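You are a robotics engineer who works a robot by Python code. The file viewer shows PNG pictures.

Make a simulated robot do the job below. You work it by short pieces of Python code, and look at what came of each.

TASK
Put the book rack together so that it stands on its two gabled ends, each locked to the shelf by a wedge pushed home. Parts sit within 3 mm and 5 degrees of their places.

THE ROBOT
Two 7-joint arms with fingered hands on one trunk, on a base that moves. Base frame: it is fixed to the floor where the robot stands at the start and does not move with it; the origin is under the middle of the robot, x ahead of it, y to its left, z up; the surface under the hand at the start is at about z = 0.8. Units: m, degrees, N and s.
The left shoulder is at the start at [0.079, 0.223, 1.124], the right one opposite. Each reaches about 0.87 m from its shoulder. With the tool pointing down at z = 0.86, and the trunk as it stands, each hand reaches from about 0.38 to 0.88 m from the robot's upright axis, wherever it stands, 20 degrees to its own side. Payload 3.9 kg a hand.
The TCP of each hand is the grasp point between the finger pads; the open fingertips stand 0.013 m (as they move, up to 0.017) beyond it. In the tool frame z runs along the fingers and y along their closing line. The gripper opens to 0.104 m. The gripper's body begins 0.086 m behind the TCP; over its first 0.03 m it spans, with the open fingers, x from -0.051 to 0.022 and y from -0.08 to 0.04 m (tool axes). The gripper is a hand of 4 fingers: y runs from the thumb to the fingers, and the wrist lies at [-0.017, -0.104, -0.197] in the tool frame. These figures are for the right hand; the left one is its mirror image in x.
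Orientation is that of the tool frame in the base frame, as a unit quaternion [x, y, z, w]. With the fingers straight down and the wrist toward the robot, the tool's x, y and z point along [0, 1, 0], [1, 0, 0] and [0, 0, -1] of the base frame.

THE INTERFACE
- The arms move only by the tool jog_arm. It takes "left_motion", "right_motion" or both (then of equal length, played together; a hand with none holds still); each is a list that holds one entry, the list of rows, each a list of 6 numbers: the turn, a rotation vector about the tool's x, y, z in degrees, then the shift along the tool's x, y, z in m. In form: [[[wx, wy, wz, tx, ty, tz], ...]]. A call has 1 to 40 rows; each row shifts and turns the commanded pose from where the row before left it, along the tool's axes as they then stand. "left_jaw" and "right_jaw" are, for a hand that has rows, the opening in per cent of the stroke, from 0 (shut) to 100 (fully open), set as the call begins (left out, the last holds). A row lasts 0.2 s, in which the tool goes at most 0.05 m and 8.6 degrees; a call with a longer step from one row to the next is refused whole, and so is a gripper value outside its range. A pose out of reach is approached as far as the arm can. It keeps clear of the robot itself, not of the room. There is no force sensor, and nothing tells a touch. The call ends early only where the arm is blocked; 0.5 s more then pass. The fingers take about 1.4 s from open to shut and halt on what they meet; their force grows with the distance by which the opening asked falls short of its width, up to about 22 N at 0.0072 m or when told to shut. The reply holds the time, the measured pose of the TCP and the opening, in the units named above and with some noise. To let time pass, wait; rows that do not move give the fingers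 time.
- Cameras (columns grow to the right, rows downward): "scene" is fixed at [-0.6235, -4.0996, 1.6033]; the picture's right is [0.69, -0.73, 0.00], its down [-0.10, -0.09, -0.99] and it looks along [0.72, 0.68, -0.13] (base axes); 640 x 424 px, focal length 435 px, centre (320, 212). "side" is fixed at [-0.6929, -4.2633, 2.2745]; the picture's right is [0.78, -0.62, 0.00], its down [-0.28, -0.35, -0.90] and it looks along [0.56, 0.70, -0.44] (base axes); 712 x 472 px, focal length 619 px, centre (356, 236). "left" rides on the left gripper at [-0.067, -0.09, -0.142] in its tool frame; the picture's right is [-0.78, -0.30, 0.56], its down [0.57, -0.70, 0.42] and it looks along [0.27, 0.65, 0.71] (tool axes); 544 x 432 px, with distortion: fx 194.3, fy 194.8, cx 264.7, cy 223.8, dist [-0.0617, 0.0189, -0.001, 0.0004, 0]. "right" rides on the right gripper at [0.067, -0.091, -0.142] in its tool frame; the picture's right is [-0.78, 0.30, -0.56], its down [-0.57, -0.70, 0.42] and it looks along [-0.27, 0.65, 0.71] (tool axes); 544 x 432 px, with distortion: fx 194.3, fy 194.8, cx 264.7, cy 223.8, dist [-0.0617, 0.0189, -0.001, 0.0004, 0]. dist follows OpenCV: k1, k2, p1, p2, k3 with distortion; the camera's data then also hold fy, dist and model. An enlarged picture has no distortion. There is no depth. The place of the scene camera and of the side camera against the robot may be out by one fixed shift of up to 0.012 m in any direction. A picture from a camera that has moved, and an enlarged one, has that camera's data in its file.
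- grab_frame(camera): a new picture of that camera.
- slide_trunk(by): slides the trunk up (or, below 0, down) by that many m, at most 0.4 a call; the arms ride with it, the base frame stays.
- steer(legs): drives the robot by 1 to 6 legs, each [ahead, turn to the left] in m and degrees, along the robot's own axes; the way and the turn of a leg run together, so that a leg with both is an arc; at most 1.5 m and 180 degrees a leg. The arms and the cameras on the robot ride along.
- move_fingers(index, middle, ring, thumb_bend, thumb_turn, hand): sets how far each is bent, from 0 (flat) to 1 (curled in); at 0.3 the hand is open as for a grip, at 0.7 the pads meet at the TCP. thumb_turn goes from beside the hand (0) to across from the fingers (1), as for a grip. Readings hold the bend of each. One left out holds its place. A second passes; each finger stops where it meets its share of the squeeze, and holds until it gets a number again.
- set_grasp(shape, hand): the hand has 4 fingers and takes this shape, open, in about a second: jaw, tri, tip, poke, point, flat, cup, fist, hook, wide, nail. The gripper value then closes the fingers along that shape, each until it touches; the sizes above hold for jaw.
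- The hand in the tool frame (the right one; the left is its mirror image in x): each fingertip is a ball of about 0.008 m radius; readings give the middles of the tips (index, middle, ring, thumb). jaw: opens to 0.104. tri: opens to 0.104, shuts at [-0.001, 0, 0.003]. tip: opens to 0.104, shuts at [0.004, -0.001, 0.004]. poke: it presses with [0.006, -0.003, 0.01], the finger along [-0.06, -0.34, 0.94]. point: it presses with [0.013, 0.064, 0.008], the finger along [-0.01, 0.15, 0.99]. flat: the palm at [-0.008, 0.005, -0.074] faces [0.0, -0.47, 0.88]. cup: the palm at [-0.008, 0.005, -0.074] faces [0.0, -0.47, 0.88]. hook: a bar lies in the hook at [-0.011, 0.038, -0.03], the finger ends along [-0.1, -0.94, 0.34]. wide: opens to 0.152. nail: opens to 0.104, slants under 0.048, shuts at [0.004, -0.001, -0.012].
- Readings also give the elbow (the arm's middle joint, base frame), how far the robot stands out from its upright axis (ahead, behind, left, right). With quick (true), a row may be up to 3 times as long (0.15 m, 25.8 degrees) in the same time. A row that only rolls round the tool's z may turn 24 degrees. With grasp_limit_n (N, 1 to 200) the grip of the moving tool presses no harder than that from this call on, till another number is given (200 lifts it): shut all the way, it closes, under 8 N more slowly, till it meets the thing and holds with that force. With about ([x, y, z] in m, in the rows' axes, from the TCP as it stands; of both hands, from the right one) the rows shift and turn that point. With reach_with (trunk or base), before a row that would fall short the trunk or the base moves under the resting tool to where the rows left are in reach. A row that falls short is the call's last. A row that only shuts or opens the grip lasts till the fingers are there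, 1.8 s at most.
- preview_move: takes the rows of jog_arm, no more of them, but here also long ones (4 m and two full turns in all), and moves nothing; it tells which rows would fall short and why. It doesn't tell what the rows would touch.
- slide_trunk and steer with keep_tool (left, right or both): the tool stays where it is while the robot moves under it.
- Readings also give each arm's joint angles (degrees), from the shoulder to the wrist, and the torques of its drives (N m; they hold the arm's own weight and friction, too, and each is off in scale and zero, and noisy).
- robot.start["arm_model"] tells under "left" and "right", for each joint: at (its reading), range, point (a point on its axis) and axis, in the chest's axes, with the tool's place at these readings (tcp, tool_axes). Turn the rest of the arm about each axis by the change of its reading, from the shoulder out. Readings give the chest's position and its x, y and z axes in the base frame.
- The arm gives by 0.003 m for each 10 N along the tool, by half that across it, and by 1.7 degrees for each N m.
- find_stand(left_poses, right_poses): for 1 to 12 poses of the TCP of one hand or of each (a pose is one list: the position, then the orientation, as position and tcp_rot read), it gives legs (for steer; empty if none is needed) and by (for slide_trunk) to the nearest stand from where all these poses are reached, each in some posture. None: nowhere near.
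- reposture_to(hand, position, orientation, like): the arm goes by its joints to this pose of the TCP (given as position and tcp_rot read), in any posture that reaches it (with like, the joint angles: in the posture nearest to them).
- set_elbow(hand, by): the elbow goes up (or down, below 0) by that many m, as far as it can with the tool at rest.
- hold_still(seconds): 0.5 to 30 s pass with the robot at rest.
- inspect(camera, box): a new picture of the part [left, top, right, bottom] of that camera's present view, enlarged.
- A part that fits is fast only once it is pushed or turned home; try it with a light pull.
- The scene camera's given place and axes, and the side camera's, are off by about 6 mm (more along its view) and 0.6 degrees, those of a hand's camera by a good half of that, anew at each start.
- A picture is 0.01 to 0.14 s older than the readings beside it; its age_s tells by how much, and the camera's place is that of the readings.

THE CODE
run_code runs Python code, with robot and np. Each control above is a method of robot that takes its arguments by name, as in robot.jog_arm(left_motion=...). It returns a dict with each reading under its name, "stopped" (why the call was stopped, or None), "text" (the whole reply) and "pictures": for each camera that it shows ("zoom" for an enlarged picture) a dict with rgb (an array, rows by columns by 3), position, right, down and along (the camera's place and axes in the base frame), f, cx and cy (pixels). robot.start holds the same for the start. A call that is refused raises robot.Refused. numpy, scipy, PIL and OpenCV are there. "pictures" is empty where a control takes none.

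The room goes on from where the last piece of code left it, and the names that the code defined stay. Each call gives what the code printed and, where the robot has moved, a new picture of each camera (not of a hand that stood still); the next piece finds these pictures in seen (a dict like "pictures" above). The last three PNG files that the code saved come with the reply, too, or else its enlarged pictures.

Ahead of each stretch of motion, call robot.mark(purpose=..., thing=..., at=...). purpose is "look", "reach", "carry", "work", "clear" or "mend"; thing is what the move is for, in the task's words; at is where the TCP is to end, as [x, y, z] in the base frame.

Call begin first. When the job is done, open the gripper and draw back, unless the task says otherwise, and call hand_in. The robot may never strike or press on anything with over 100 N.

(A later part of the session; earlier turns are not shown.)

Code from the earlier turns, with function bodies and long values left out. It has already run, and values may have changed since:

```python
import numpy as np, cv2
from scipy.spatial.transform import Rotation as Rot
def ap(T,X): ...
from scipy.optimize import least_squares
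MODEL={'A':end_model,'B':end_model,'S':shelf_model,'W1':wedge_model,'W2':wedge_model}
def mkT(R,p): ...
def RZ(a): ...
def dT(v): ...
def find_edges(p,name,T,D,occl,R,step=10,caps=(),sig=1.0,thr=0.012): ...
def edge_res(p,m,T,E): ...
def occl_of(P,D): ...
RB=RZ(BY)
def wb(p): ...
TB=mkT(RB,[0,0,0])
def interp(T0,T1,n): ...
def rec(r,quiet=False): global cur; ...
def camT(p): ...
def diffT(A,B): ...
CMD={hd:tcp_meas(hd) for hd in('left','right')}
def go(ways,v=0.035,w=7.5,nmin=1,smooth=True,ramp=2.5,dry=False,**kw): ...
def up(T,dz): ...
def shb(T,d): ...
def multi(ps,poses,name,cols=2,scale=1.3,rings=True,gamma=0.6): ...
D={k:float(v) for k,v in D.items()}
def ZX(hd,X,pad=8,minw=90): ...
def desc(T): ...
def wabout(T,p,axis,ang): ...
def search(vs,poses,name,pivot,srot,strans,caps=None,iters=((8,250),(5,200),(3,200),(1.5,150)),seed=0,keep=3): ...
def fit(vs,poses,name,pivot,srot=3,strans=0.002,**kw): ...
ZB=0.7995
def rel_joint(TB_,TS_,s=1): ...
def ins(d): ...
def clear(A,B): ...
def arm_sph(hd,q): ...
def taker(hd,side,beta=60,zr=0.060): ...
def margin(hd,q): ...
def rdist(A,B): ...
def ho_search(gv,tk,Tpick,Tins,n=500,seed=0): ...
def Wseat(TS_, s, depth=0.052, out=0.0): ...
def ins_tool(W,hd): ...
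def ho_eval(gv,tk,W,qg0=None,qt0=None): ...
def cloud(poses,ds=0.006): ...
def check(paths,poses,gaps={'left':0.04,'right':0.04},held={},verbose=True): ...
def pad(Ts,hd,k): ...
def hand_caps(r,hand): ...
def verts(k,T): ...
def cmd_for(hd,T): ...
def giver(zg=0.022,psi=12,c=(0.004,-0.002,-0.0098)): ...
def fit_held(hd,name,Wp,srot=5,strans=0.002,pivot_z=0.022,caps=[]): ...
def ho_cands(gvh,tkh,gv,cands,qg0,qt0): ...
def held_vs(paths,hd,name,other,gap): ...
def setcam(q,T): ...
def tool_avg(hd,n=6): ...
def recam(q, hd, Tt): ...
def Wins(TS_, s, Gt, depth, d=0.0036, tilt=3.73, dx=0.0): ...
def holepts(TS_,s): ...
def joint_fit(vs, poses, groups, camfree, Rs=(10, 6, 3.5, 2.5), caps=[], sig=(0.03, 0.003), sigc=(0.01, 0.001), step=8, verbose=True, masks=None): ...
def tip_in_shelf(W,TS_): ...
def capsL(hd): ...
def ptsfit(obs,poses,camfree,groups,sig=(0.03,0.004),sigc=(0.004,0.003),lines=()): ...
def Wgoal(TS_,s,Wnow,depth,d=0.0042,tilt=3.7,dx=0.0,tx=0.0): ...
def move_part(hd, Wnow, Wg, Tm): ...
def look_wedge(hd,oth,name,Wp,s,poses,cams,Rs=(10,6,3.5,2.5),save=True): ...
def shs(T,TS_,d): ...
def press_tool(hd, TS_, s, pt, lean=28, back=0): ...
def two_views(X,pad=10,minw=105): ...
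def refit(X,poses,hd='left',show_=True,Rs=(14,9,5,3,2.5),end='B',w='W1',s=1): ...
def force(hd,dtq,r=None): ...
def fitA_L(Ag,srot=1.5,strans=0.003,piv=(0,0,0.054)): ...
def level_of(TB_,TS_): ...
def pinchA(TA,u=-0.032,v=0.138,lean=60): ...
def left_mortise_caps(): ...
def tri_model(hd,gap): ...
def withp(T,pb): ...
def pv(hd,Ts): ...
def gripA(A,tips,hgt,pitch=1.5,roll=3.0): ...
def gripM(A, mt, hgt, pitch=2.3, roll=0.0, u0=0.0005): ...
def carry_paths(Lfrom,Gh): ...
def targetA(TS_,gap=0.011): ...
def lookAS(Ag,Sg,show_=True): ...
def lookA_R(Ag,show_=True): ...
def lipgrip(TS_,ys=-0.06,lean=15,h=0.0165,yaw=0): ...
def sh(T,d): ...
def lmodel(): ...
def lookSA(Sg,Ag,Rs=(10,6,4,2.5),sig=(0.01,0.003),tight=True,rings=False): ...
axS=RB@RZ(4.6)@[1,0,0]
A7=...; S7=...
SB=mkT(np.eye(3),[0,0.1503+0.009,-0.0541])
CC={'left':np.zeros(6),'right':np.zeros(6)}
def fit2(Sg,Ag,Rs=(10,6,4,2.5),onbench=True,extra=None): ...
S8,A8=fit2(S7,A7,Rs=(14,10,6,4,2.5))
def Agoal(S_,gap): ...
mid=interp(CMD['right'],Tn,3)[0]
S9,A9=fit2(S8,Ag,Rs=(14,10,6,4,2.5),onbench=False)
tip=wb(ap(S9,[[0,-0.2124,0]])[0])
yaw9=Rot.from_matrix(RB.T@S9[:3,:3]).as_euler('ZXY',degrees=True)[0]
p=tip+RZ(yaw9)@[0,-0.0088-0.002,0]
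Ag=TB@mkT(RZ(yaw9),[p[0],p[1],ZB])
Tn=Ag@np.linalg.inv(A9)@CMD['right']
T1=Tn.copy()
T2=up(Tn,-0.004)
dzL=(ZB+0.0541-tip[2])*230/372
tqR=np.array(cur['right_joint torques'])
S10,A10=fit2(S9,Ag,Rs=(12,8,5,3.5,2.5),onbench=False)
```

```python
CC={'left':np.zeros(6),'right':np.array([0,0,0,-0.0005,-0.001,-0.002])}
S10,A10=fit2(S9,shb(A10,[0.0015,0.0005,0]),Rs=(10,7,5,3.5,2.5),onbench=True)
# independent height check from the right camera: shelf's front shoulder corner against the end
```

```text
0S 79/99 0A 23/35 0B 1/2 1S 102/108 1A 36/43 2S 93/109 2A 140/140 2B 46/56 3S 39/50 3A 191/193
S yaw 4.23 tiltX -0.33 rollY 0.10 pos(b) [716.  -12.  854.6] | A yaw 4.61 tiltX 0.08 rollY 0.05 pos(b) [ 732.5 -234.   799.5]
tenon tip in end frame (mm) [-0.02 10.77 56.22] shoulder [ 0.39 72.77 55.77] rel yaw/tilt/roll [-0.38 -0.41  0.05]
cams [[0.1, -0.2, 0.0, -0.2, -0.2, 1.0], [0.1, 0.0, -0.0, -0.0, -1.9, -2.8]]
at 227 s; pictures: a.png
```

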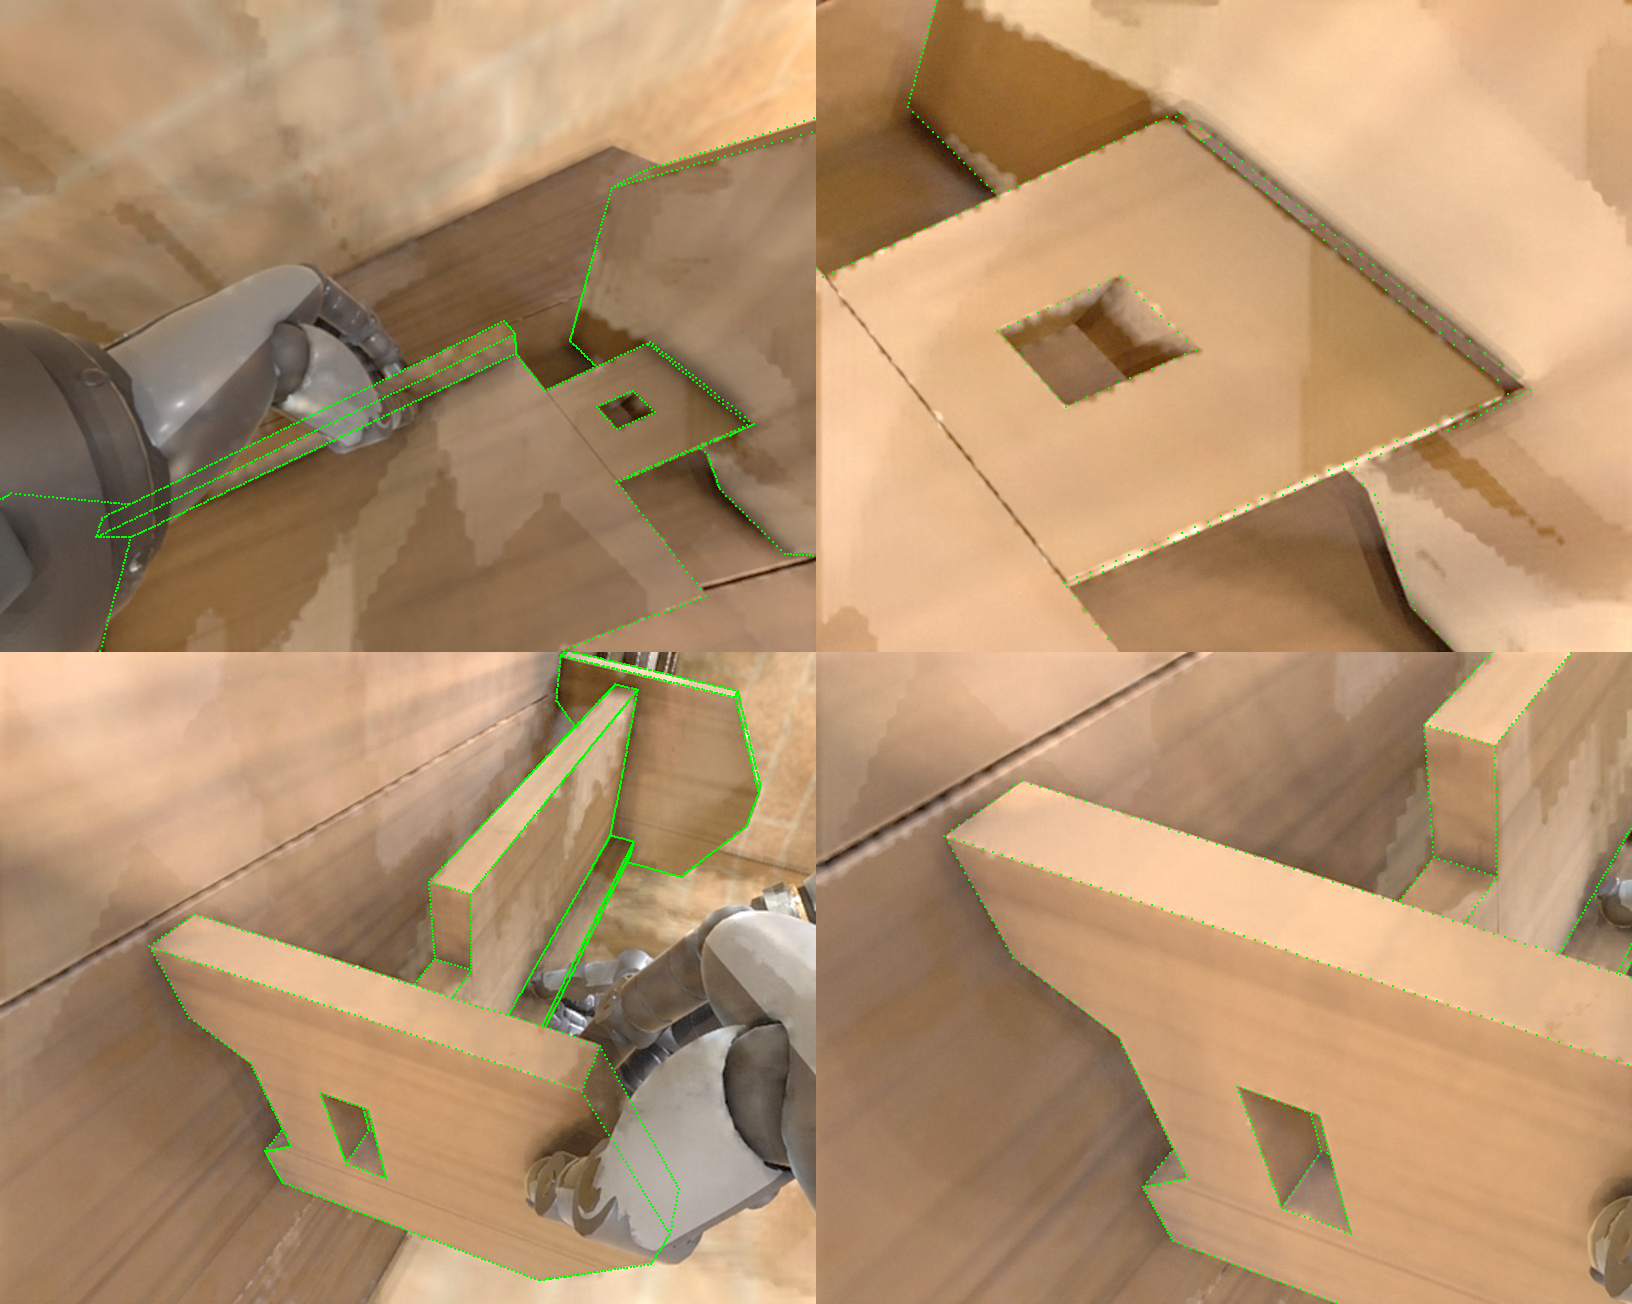

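```python
r=go({'left':[up(CMD['left'],-0.0015)]},nmin=3)
S11,A11=fit2(wabout(S10,ap(S10,[[0,0.16,-0.054]])[0],axS,0.3),A10,Rs=(8,5,3.5,2.5))
```

```text
t 227.4 rows 3 stopped None
  left meas-cmd (deg,mm bench) [ 0.18 -0.09 -0.16  1.61 -0.55 -0.11] q [78.6, 27.0, -80.9, 82.0, 46.2, -60.3, 93.2] w 0.0069
   tips [[-7.1, 9.2, 3.6], [11.4, 10.5, 3.4], [30.3, 9.7, 0.3], [-0.3, -12.4, 2.2]] tq [21.25, 6.67, 8.57, 2.02, -1.59, 0.39, 0.13]
0S 78/93 0A 31/36 0B 1/1 1S 89/101 1A 38/43 2S 93/108 2A 140/141 2B 48/55 3S 47/50 3A 192/193
S yaw 4.26 tiltX 0.09 rollY 0.07 pos(b) [717.5 -12.1 853.3] | A yaw 4.59 tiltX 0.08 rollY 0.09 pos(b) [ 733.4 -233.9  799.5]
tenon tip in end frame (mm) [ 0.55 10.41 53.49] shoulder [ 0.9  72.41 53.5 ] rel yaw/tilt/roll [-0.33  0.01 -0.02]
cams [[0.1, -0.2, 0.0, -0.7, -1.0, -1.1], [0.1, -0.0, -0.0, -0.1, -1.3, -1.7]]
at 227 s; pictures: scene, side, a.png
```

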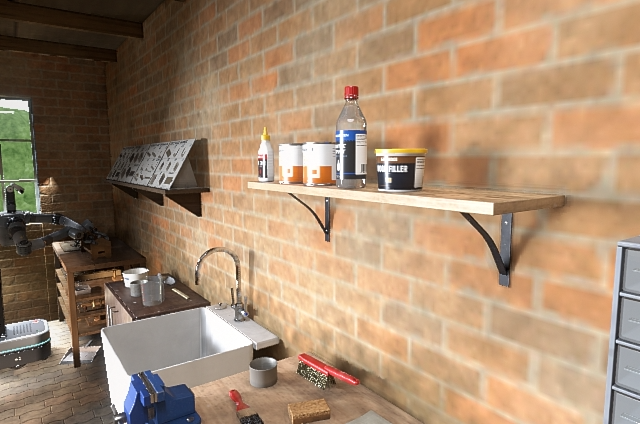

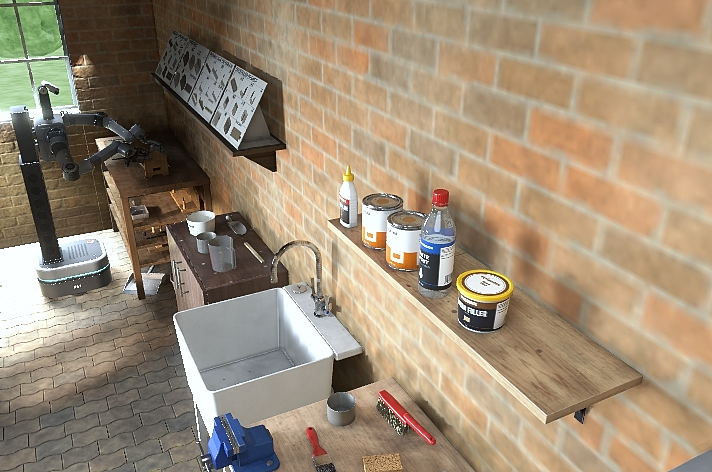

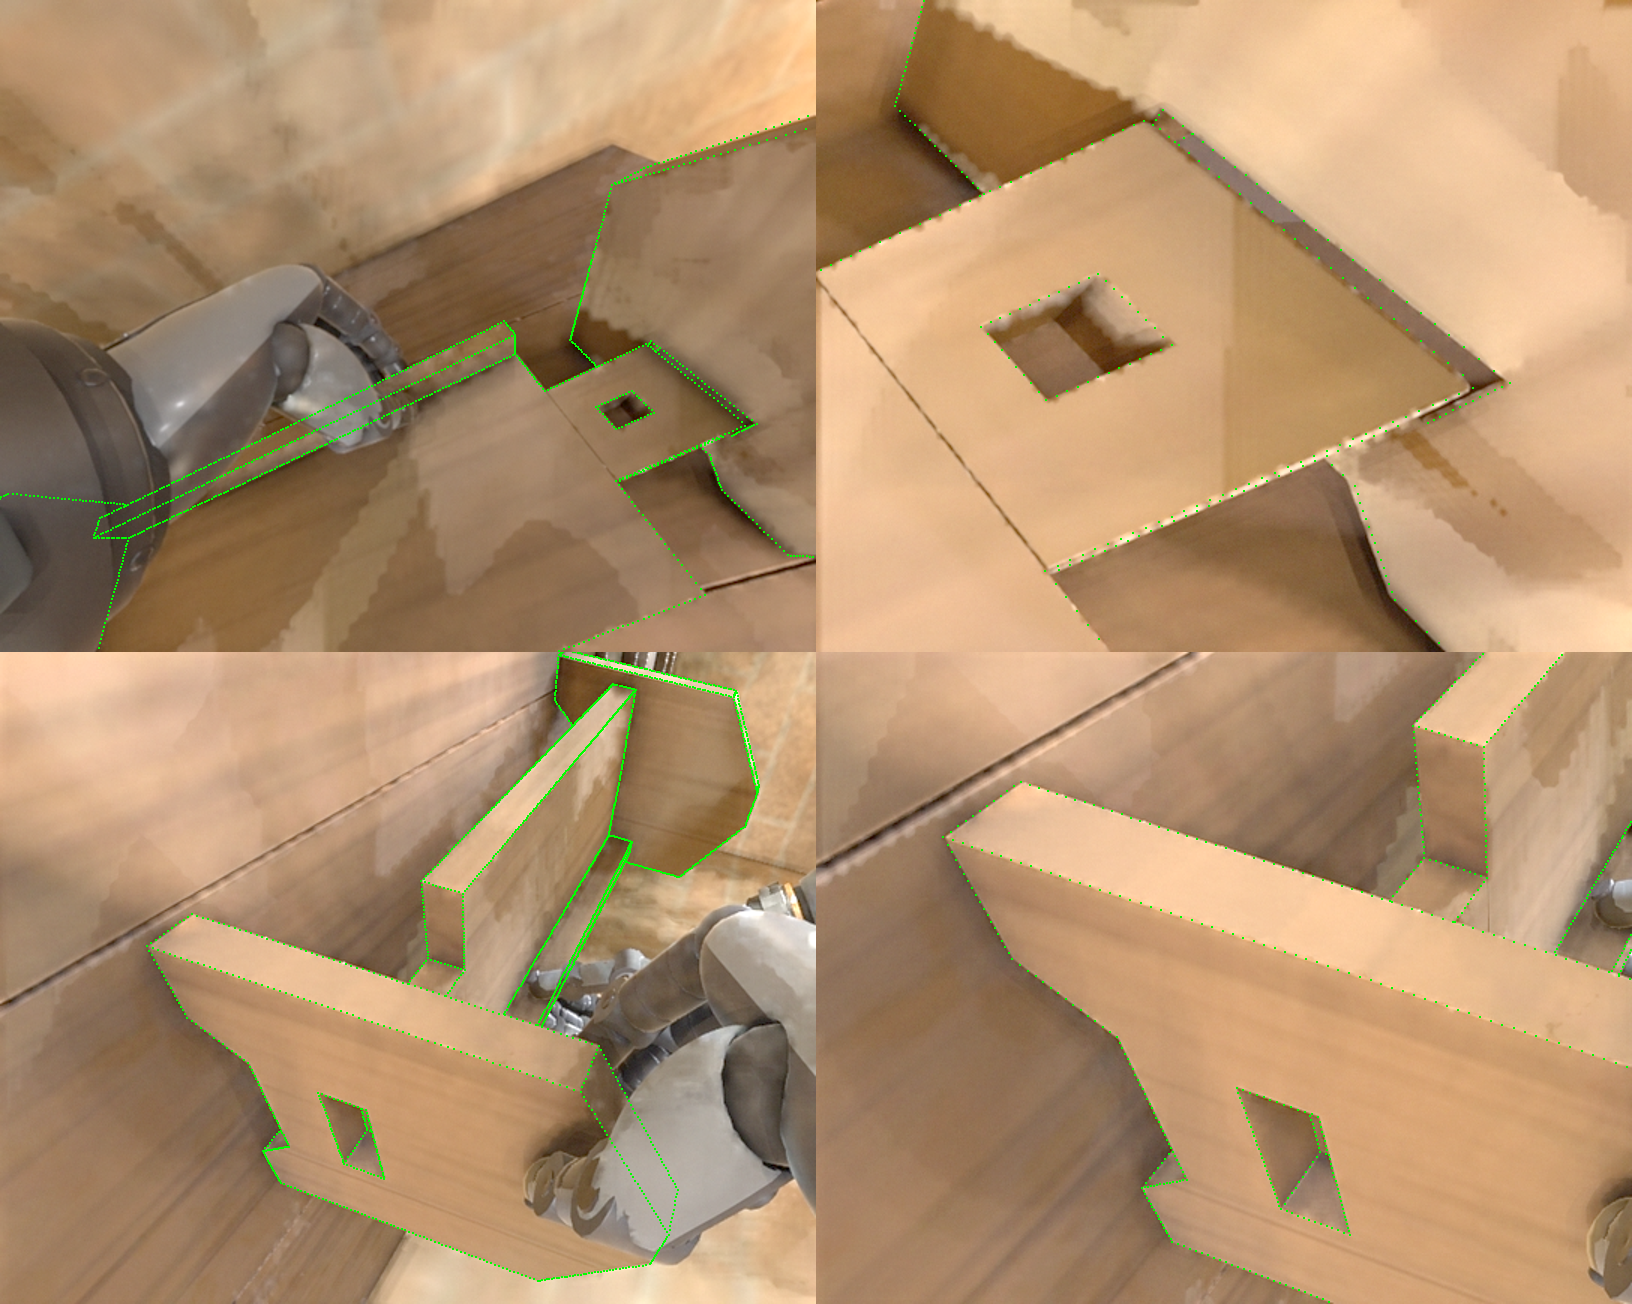

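```python
dS=RB@RZ(4.35)@np.array([0,-1.0,0]); tq0=np.array(cur['left_joint torques'])
robot.mark(purpose='work',thing='shelf',at=[round(float(x),3) for x in CMD['left'][:3,3]+dS*0.064])
r=go({'left':[sh(CMD['left'],dS*0.003+[0,0,0.0005]),sh(CMD['left'],dS*0.016+[0,0,0.0006])]},v=0.003)
print('force',force('left',np.array(cur['left_joint torques'])-tq0))
S12,A12=fit2(sh(S11,dS*0.015),A11,Rs=(14,9,5,3.5,2.5))
```

```text
t 229.3 rows 8 stopped None
  left meas-cmd (deg,mm bench) [ 0.56 -0.08  0.07  1.51  2.85 -1.39] q [79.2, 24.3, -80.8, 79.2, 46.3, -60.8, 93.1] w 0.0065
   tips [[-7.9, 8.0, 3.8], [11.4, 10.5, 3.4], [30.3, 9.7, 0.3], [1.2, -13.3, 2.3]] tq [23.86, 1.73, 10.64, 4.94, -1.61, 2.3, 0.52]
force [-0.2 -8.5  1.8]
0S 74/87 0A 19/29 0B 0/1 1S 74/90 1A 21/35 2S 90/108 2A 142/143 2B 47/57 3S 30/48 3A 188/193
S yaw 3.39 tiltX 0.15 rollY -0.30 pos(b) [716.7 -22.2 853.2] | A yaw 3.95 tiltX -4.49 rollY -0.27 pos(b) [ 733.6 -242.8  800.1]
tenon tip in end frame (mm) [-3.53  5.16 53.16] shoulder [-2.9  66.95 58.17] rel yaw/tilt/roll [-0.58  4.63  0.01]
cams [[-0.6, 0.2, 0.1, -0.9, -1.4, -1.3], [0.2, 0.3, -0.3, -1.5, -2.3, 1.0]]
at 229 s; pictures: scene, left, side, a.png
```

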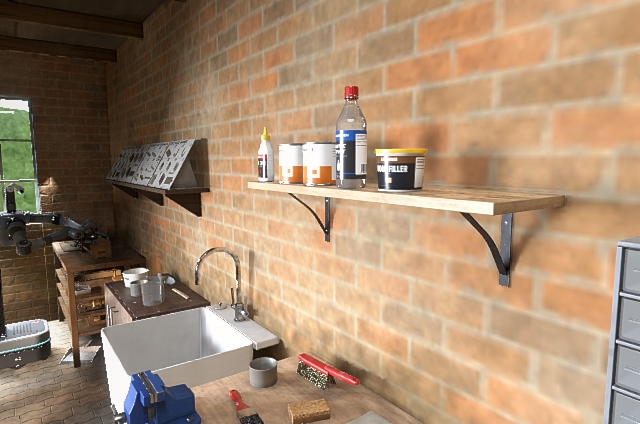

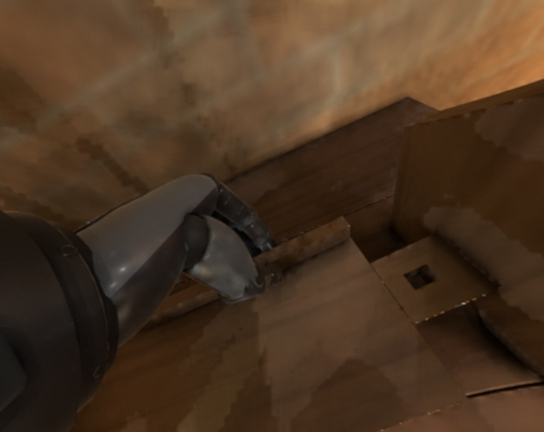

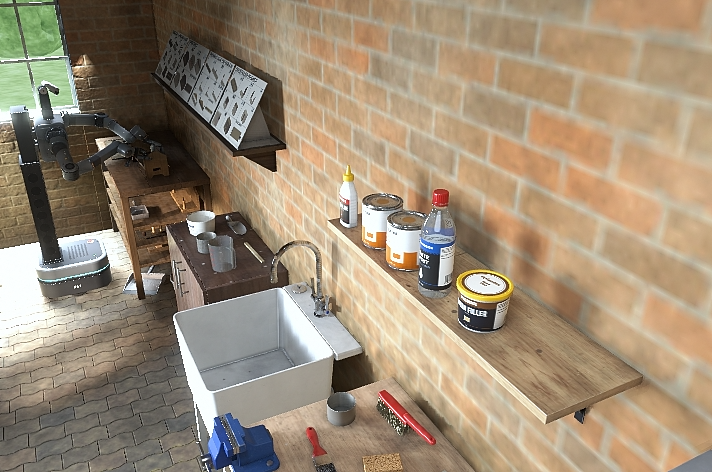

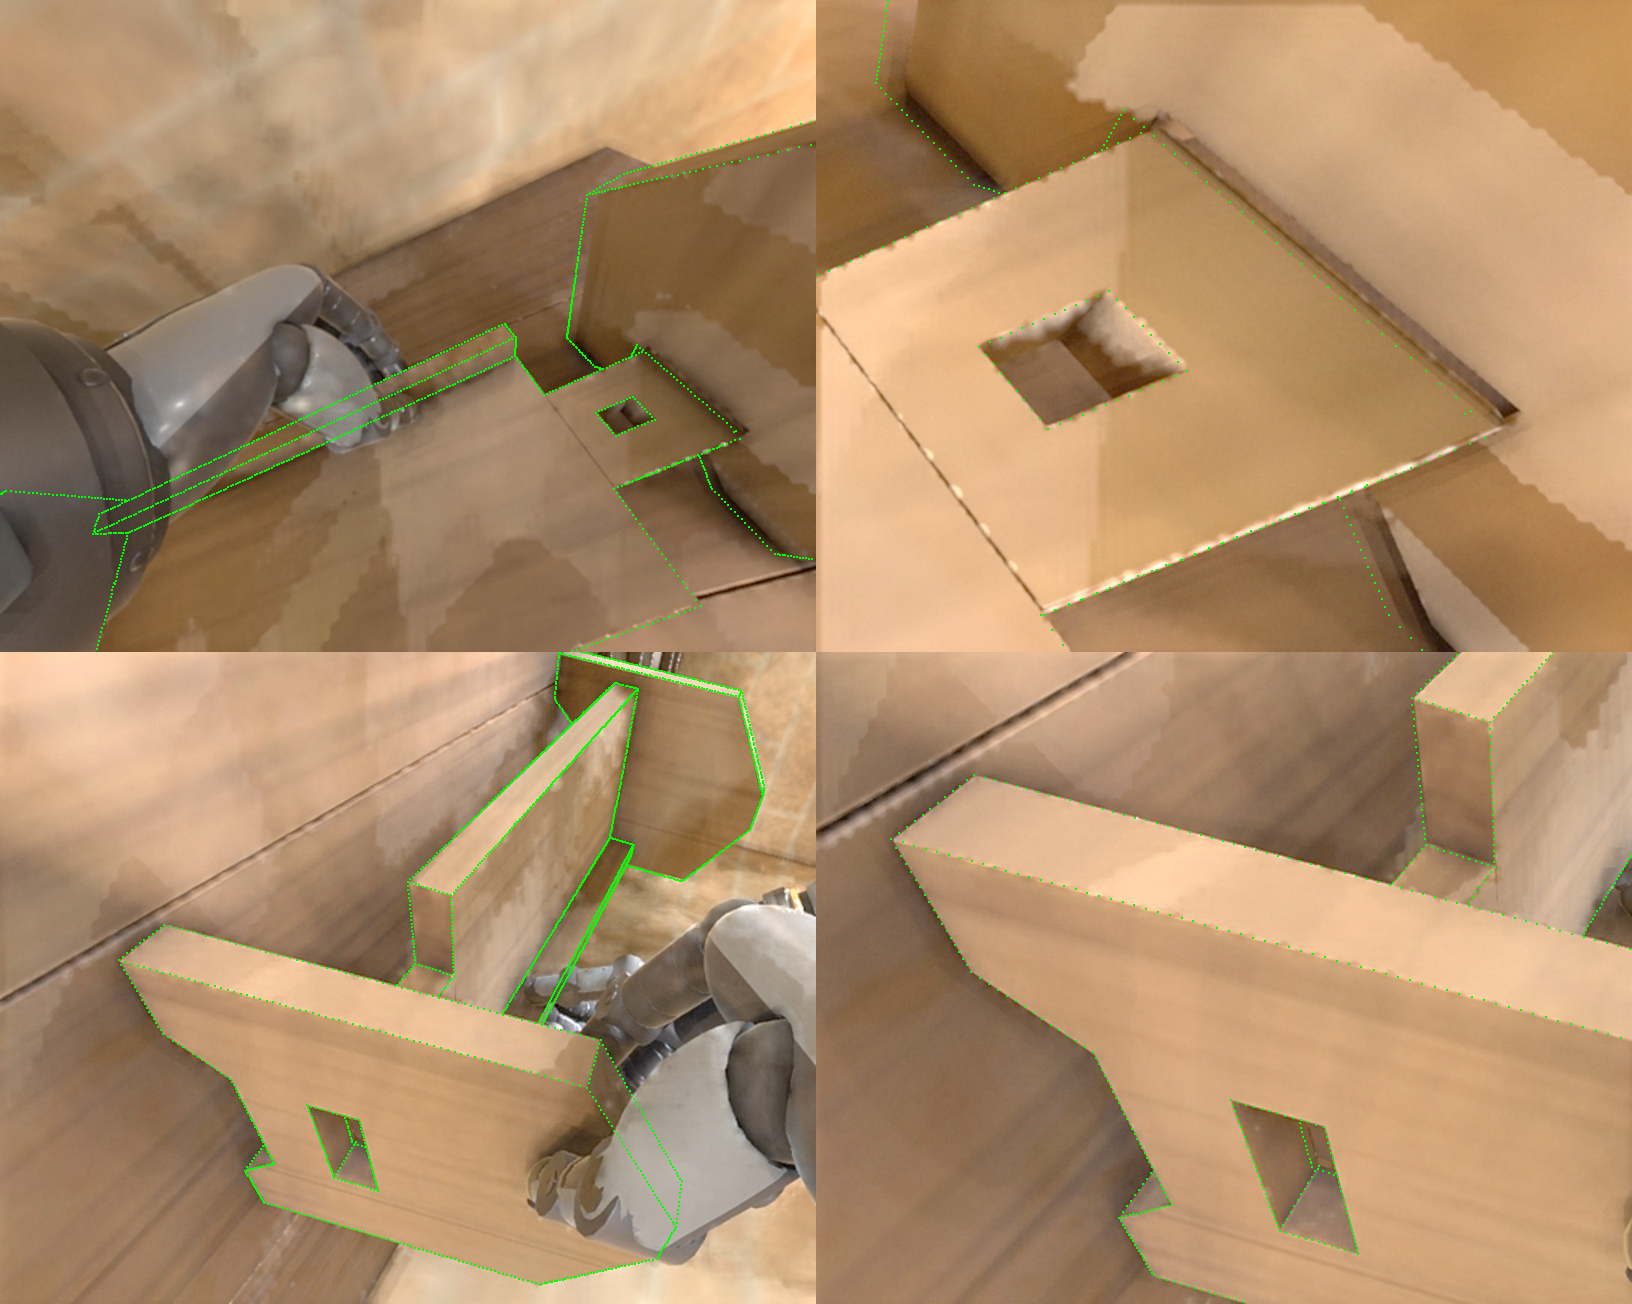

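```python
robot.mark(purpose='mend',thing='second gabled end',at=[round(float(x),3) for x in CMD['right'][:3,3]+dS*0.0104])
tq0=np.array(cur['left_joint torques'])
r=go({'left':[sh(CMD['left'],-dS*0.005+[0,0,0.001])],'right':[sh(CMD['right'],dS*0.006),sh(CMD['right'],dS*0.0104+[0,0,0.002])]},v=0.003)
CC={'left':np.zeros(6),'right':np.array([0,0,0,-0.0005,-0.001,-0.002])}
Ag=TB@mkT(RZ(4.2),[0.7342,-0.2432,ZB]); Sg=TB@mkT(RZ(3.8),[0.7170,-0.0185,0.8536])
S13,A13=fit2(Sg,Ag,Rs=(18,13,9,5,3.5,2.5))
```

```text
t 231.1 rows 7 stopped None
  left meas-cmd (deg,mm bench) [ 0.16 -0.11 -0.24  2.04 -2.43  0.47] q [79.0, 24.9, -80.5, 79.8, 46.4, -60.5, 92.8] w 0.0066
   tips [[-7.9, 8.0, 3.8], [11.4, 10.5, 3.4], [30.3, 9.7, 0.3], [0.3, -13.3, 1.5]] tq [21.24, 6.68, 8.34, 2.56, -1.64, 0.36, 0.24]
  right meas-cmd (deg,mm bench) [-0.06 -0.02  0.16 -0.01 -2.32  0.81] q [0.4, 63.1, 0.7, 122.3, 91.3, -41.4, -97.5] w 0.0129
   tips [[8.3, 13.0, 2.3], [-11.1, 13.0, 3.2], [-29.8, -3.8, -64.8], [1.0, -15.0, 2.6]] tq [7.55, 9.0, 7.14, 3.03, -0.35, 0.58, 0.12]
0S 59/88 0A 21/32 0B 1/2 1S 91/98 1A 22/34 2S 90/108 2A 139/140 2B 48/57 3S 50/55 3A 191/195
S yaw 3.37 tiltX -0.43 rollY 0.16 pos(b) [719.2 -22.3 854.9] | A yaw 4.30 tiltX -0.77 rollY 0.16 pos(b) [ 734.7 -244.5  799.5]
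tenon tip in end frame (mm) [-2.35 10.09 57.09] shoulder [-1.34 72.09 57.47] rel yaw/tilt/roll [-0.93  0.34  0.01]
cams [[0.3, -0.0, -0.1, -0.7, 0.1, -1.2], [0.2, 0.1, 0.2, -0.4, 0.4, 1.4]]
at 231 s; pictures: scene, right, side, a.png
```

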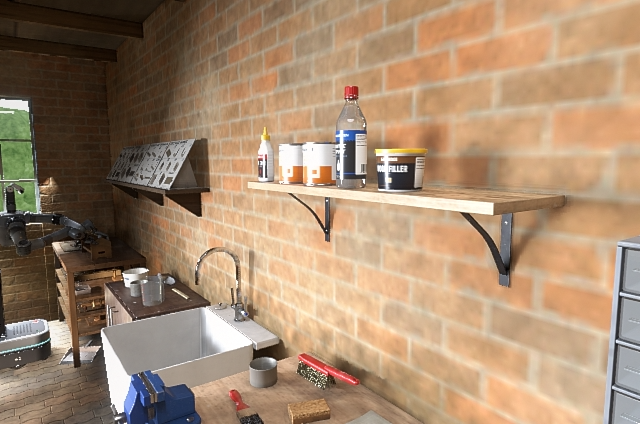

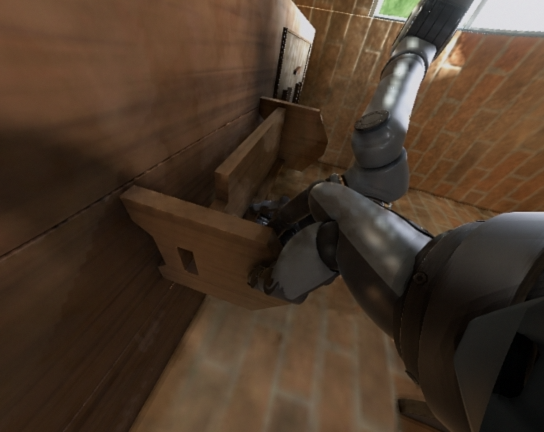

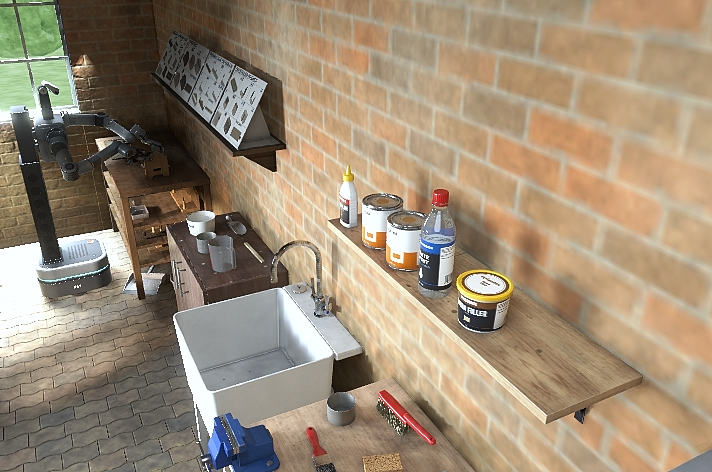

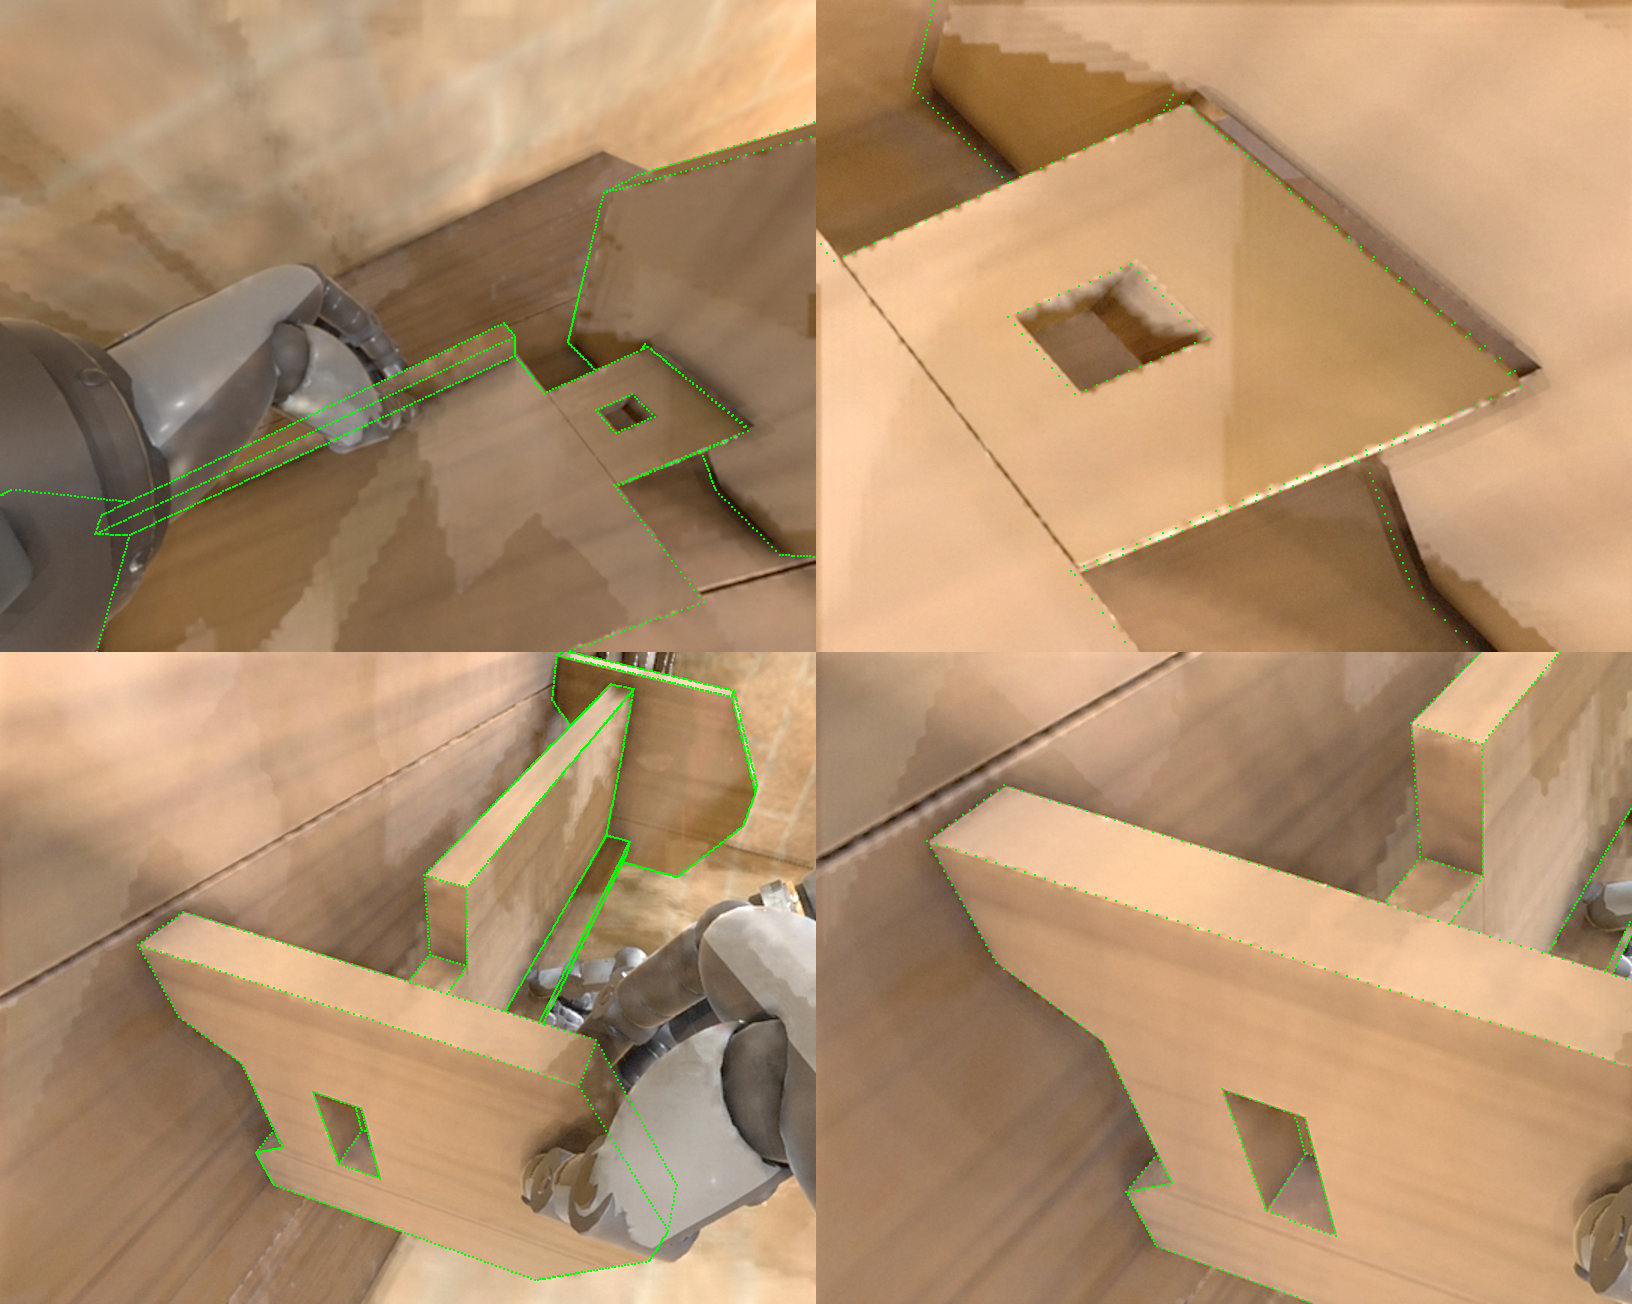

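```python
def fit2r(Sg,Ag,onbench=True,Rs=(5,3.5,2.5)):
    global CC
    TLm=tool_avg('left',4); cp=hand_caps(cur,'left')+hand_caps(cur,'right')
    XL=[np.r_[ap(Sg,[[x,y,0.009] for x in(-0.065,0.065) for y in(-0.212,-0.08)]),verts('A',Ag)],np.r_[ap(Ag,[[x,0.009,v] for x in(-0.075,0.075) for v in(0.0,0.068)]),ap(Sg,[[x,y,0.009] for x in(-0.03,0.03) for y in(-0.212,-0.16)])]]
    vs=[recam(ZX('left',X,pad=6,minw=90),'left',TLm) for X in XL]
    S=search(vs,{'S':Sg},'S',np.array([0,-0.15,0]),0.4,0.0015,caps=cp)
    A=search(vs,{'S':S,'A':Ag},'A',np.array([0,0,0.054]),0.8,0.002,caps=cp)
    TRm=tool_avg('right',4); qR=recam(ZX('right',verts('A',Ag),pad=10),'right',TRm)
    ARr=fit([qR],{'A':A},'A',np.array([0,0,0.08]),srot=0.8,strans=0.003,caps=cp)
    A[:3,:3]=ARr[:3,:3]; A[:3,3]=A[:3,3]  # orientation from the right view
    A=search(vs,{'S':S,'A':A},'A',np.array([0,0,0.054]),0.15,0.0015,caps=cp)
    Q=np.linalg.inv(camT(qR))@A@np.linalg.inv(ARr)@camT(qR)
    CC={'left':np.zeros(6),'right':np.r_[Rot.from_matrix(Q[:3,:3]).as_rotvec(),Q[:3,3]]}
    return fit2(S,A,Rs=Rs,onbench=onbench)
S13,A13=fit2r(S13,sh(A13,dS*0.002))
```

```text
search S [136.5, 136.4, 136.1] of 251 [-0.4  0.1  0.1 -0.6 -0.6 -1.2]
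search A [58.0, 57.3, 55.5] of 124 [ 0.3  0.3  0.2 -0.2 -0.4 -0.6]
search A [95.9, 95.0, 94.6] of 151 [-0.  -0.  -0.2 -0.3  1.3  0.8]
track n 154 inl 150 med 0.31
   A moved [-0.46 -0.3  -0.21  0.03 -0.66  0.32] sd [0.05 0.06 0.04 0.14 0.08 0.09]
search A [57.2, 55.6, 55.3] of 120 [-0.  -0.   0.  -0.1 -0.4 -0.4]
0S 70/87 0A 34/34 0B 0/1 1S 100/107 1A 33/44 2S 96/107 2A 140/142 2B 42/53 3S 45/49 3A 192/195
S yaw 3.36 tiltX -0.33 rollY 0.08 pos(b) [719.4 -22.8 854.5] | A yaw 4.07 tiltX -0.81 rollY 0.00 pos(b) [ 733.8 -246.9  799.6]
tenon tip in end frame (mm) [-1.07 11.75 56.27] shoulder [-0.3  73.74 56.8 ] rel yaw/tilt/roll [-0.71  0.49  0.09]
cams [[0.0, -0.1, 0.0, -0.5, -0.5, -0.6], [-0.0, 0.1, 0.1, -0.8, 0.1, -1.1]]
at 231 s; pictures: a.png
```

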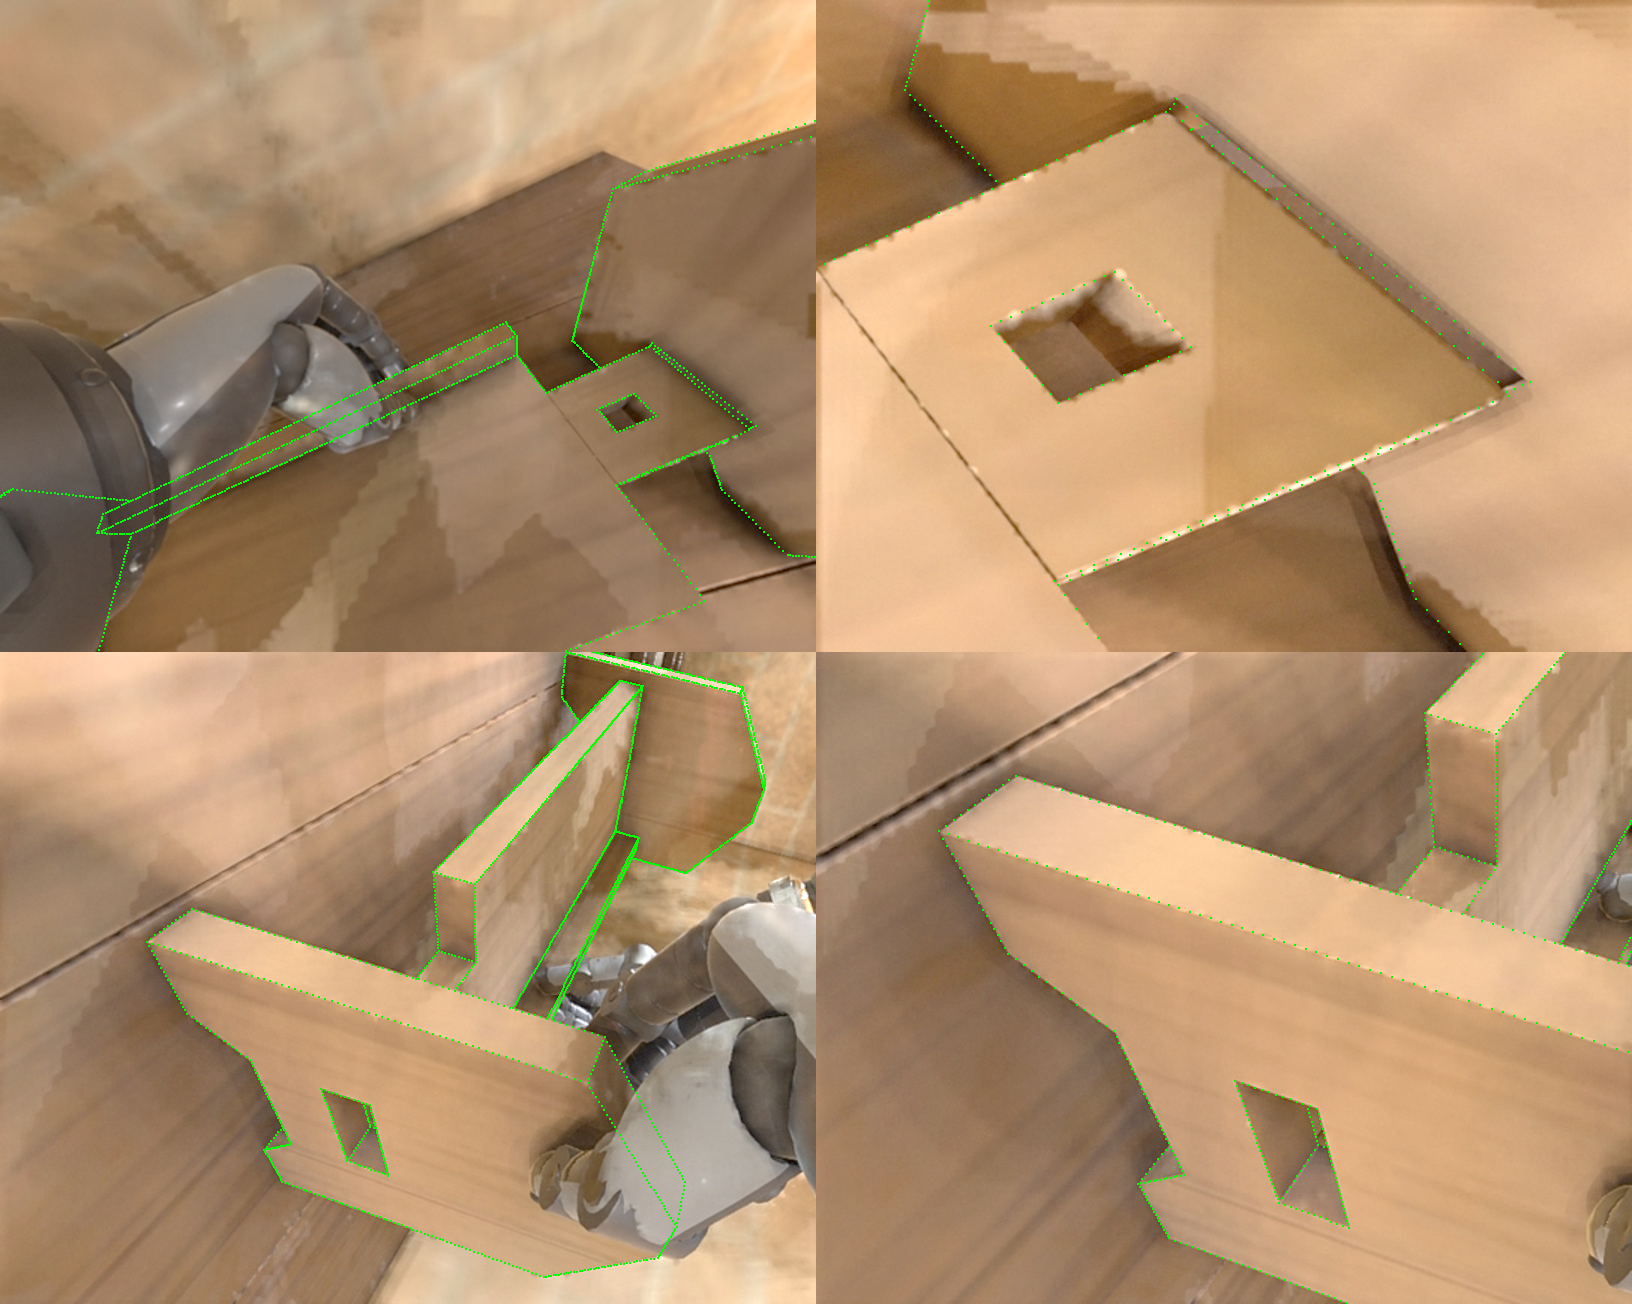

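```python
Ag=Agoal(S13,0.002); Tn=Ag@np.linalg.inv(A13)@CMD['right']; Tn=wabout(Tn,Tn[:3,3],Ag[:3,1],-1.2); Tn=up(Tn,0.0022); print(np.round(diffT(CMD['right'],Tn),2))
robot.mark(purpose='work',thing='second gabled end',at=[round(float(x),3) for x in Tn[:3,3]-dS*0.064])
r=go({'right':[Tn]},nmin=4)
S14,A14=fit2r(S13,Ag,onbench=False); print('feet',np.round((ap(A14,[[-0.07,0,0],[0.07,0,0]])[:,2]-ZB)*1000,1))
```

```text
[ 0.56 -1.09 -0.7  -1.07  0.26  4.41]
t 232.4 rows 4 stopped None
  right meas-cmd (deg,mm bench) [-0.29  0.47  0.26  2.35 -2.98 -0.69] q [-0.3, 63.0, 1.1, 123.1, 90.3, -40.5, -96.7] w 0.0129
   tips [[8.3, 13.0, 2.3], [-11.3, 11.6, 2.3], [-29.8, -3.8, -64.8], [0.4, -16.4, 3.4]] tq [10.83, 10.2, 9.45, 4.34, -0.27, 1.45, -0.04]
search S [132.3, 132.2, 131.9] of 258 [-0.3 -0.1  0.4 -0.8  0.1 -1.5]
search A [64.6, 64.2, 63.9] of 126 [ 0.1  0.  -0.3  0.4  0.8 -1.1]
search A [85.1, 85.0, 80.5] of 148 [ 1.1  0.4 -0.1  2.6  1.1  0.5]
track n 154 inl 151 med 0.31
   A moved [ 0.87  0.35  0.05 -0.65  0.77 -0.22] sd [0.05 0.06 0.04 0.12 0.07 0.08]
search A [64.2, 64.2, 64.0] of 123 [ 0.1  0.1  0.  -0.6  1.2 -0.5]
0S 74/94 0A 25/36 0B 0/1 1S 86/103 1A 27/38 2S 92/108 2A 140/141 2B 47/57 3S 50/55 3A 190/193
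S yaw 3.69 tiltX -0.01 rollY 0.01 pos(b) [718.6 -23.1 853.6] | A yaw 3.35 tiltX 1.89 rollY 0.83 pos(b) [ 731.  -242.   800.2]
tenon tip in end frame (mm) [ 0.82  8.97 53.22] shoulder [ 0.49 70.93 51.16] rel yaw/tilt/roll [ 0.31 -1.9  -0.81]
cams [[0.1, 0.1, -0.0, -0.2, -0.0, 0.7], [0.3, 0.2, 0.1, -1.2, -0.7, -2.5]]
feet [ 1.7 -0.3]
at 232 s; pictures: scene, side, a.png
```

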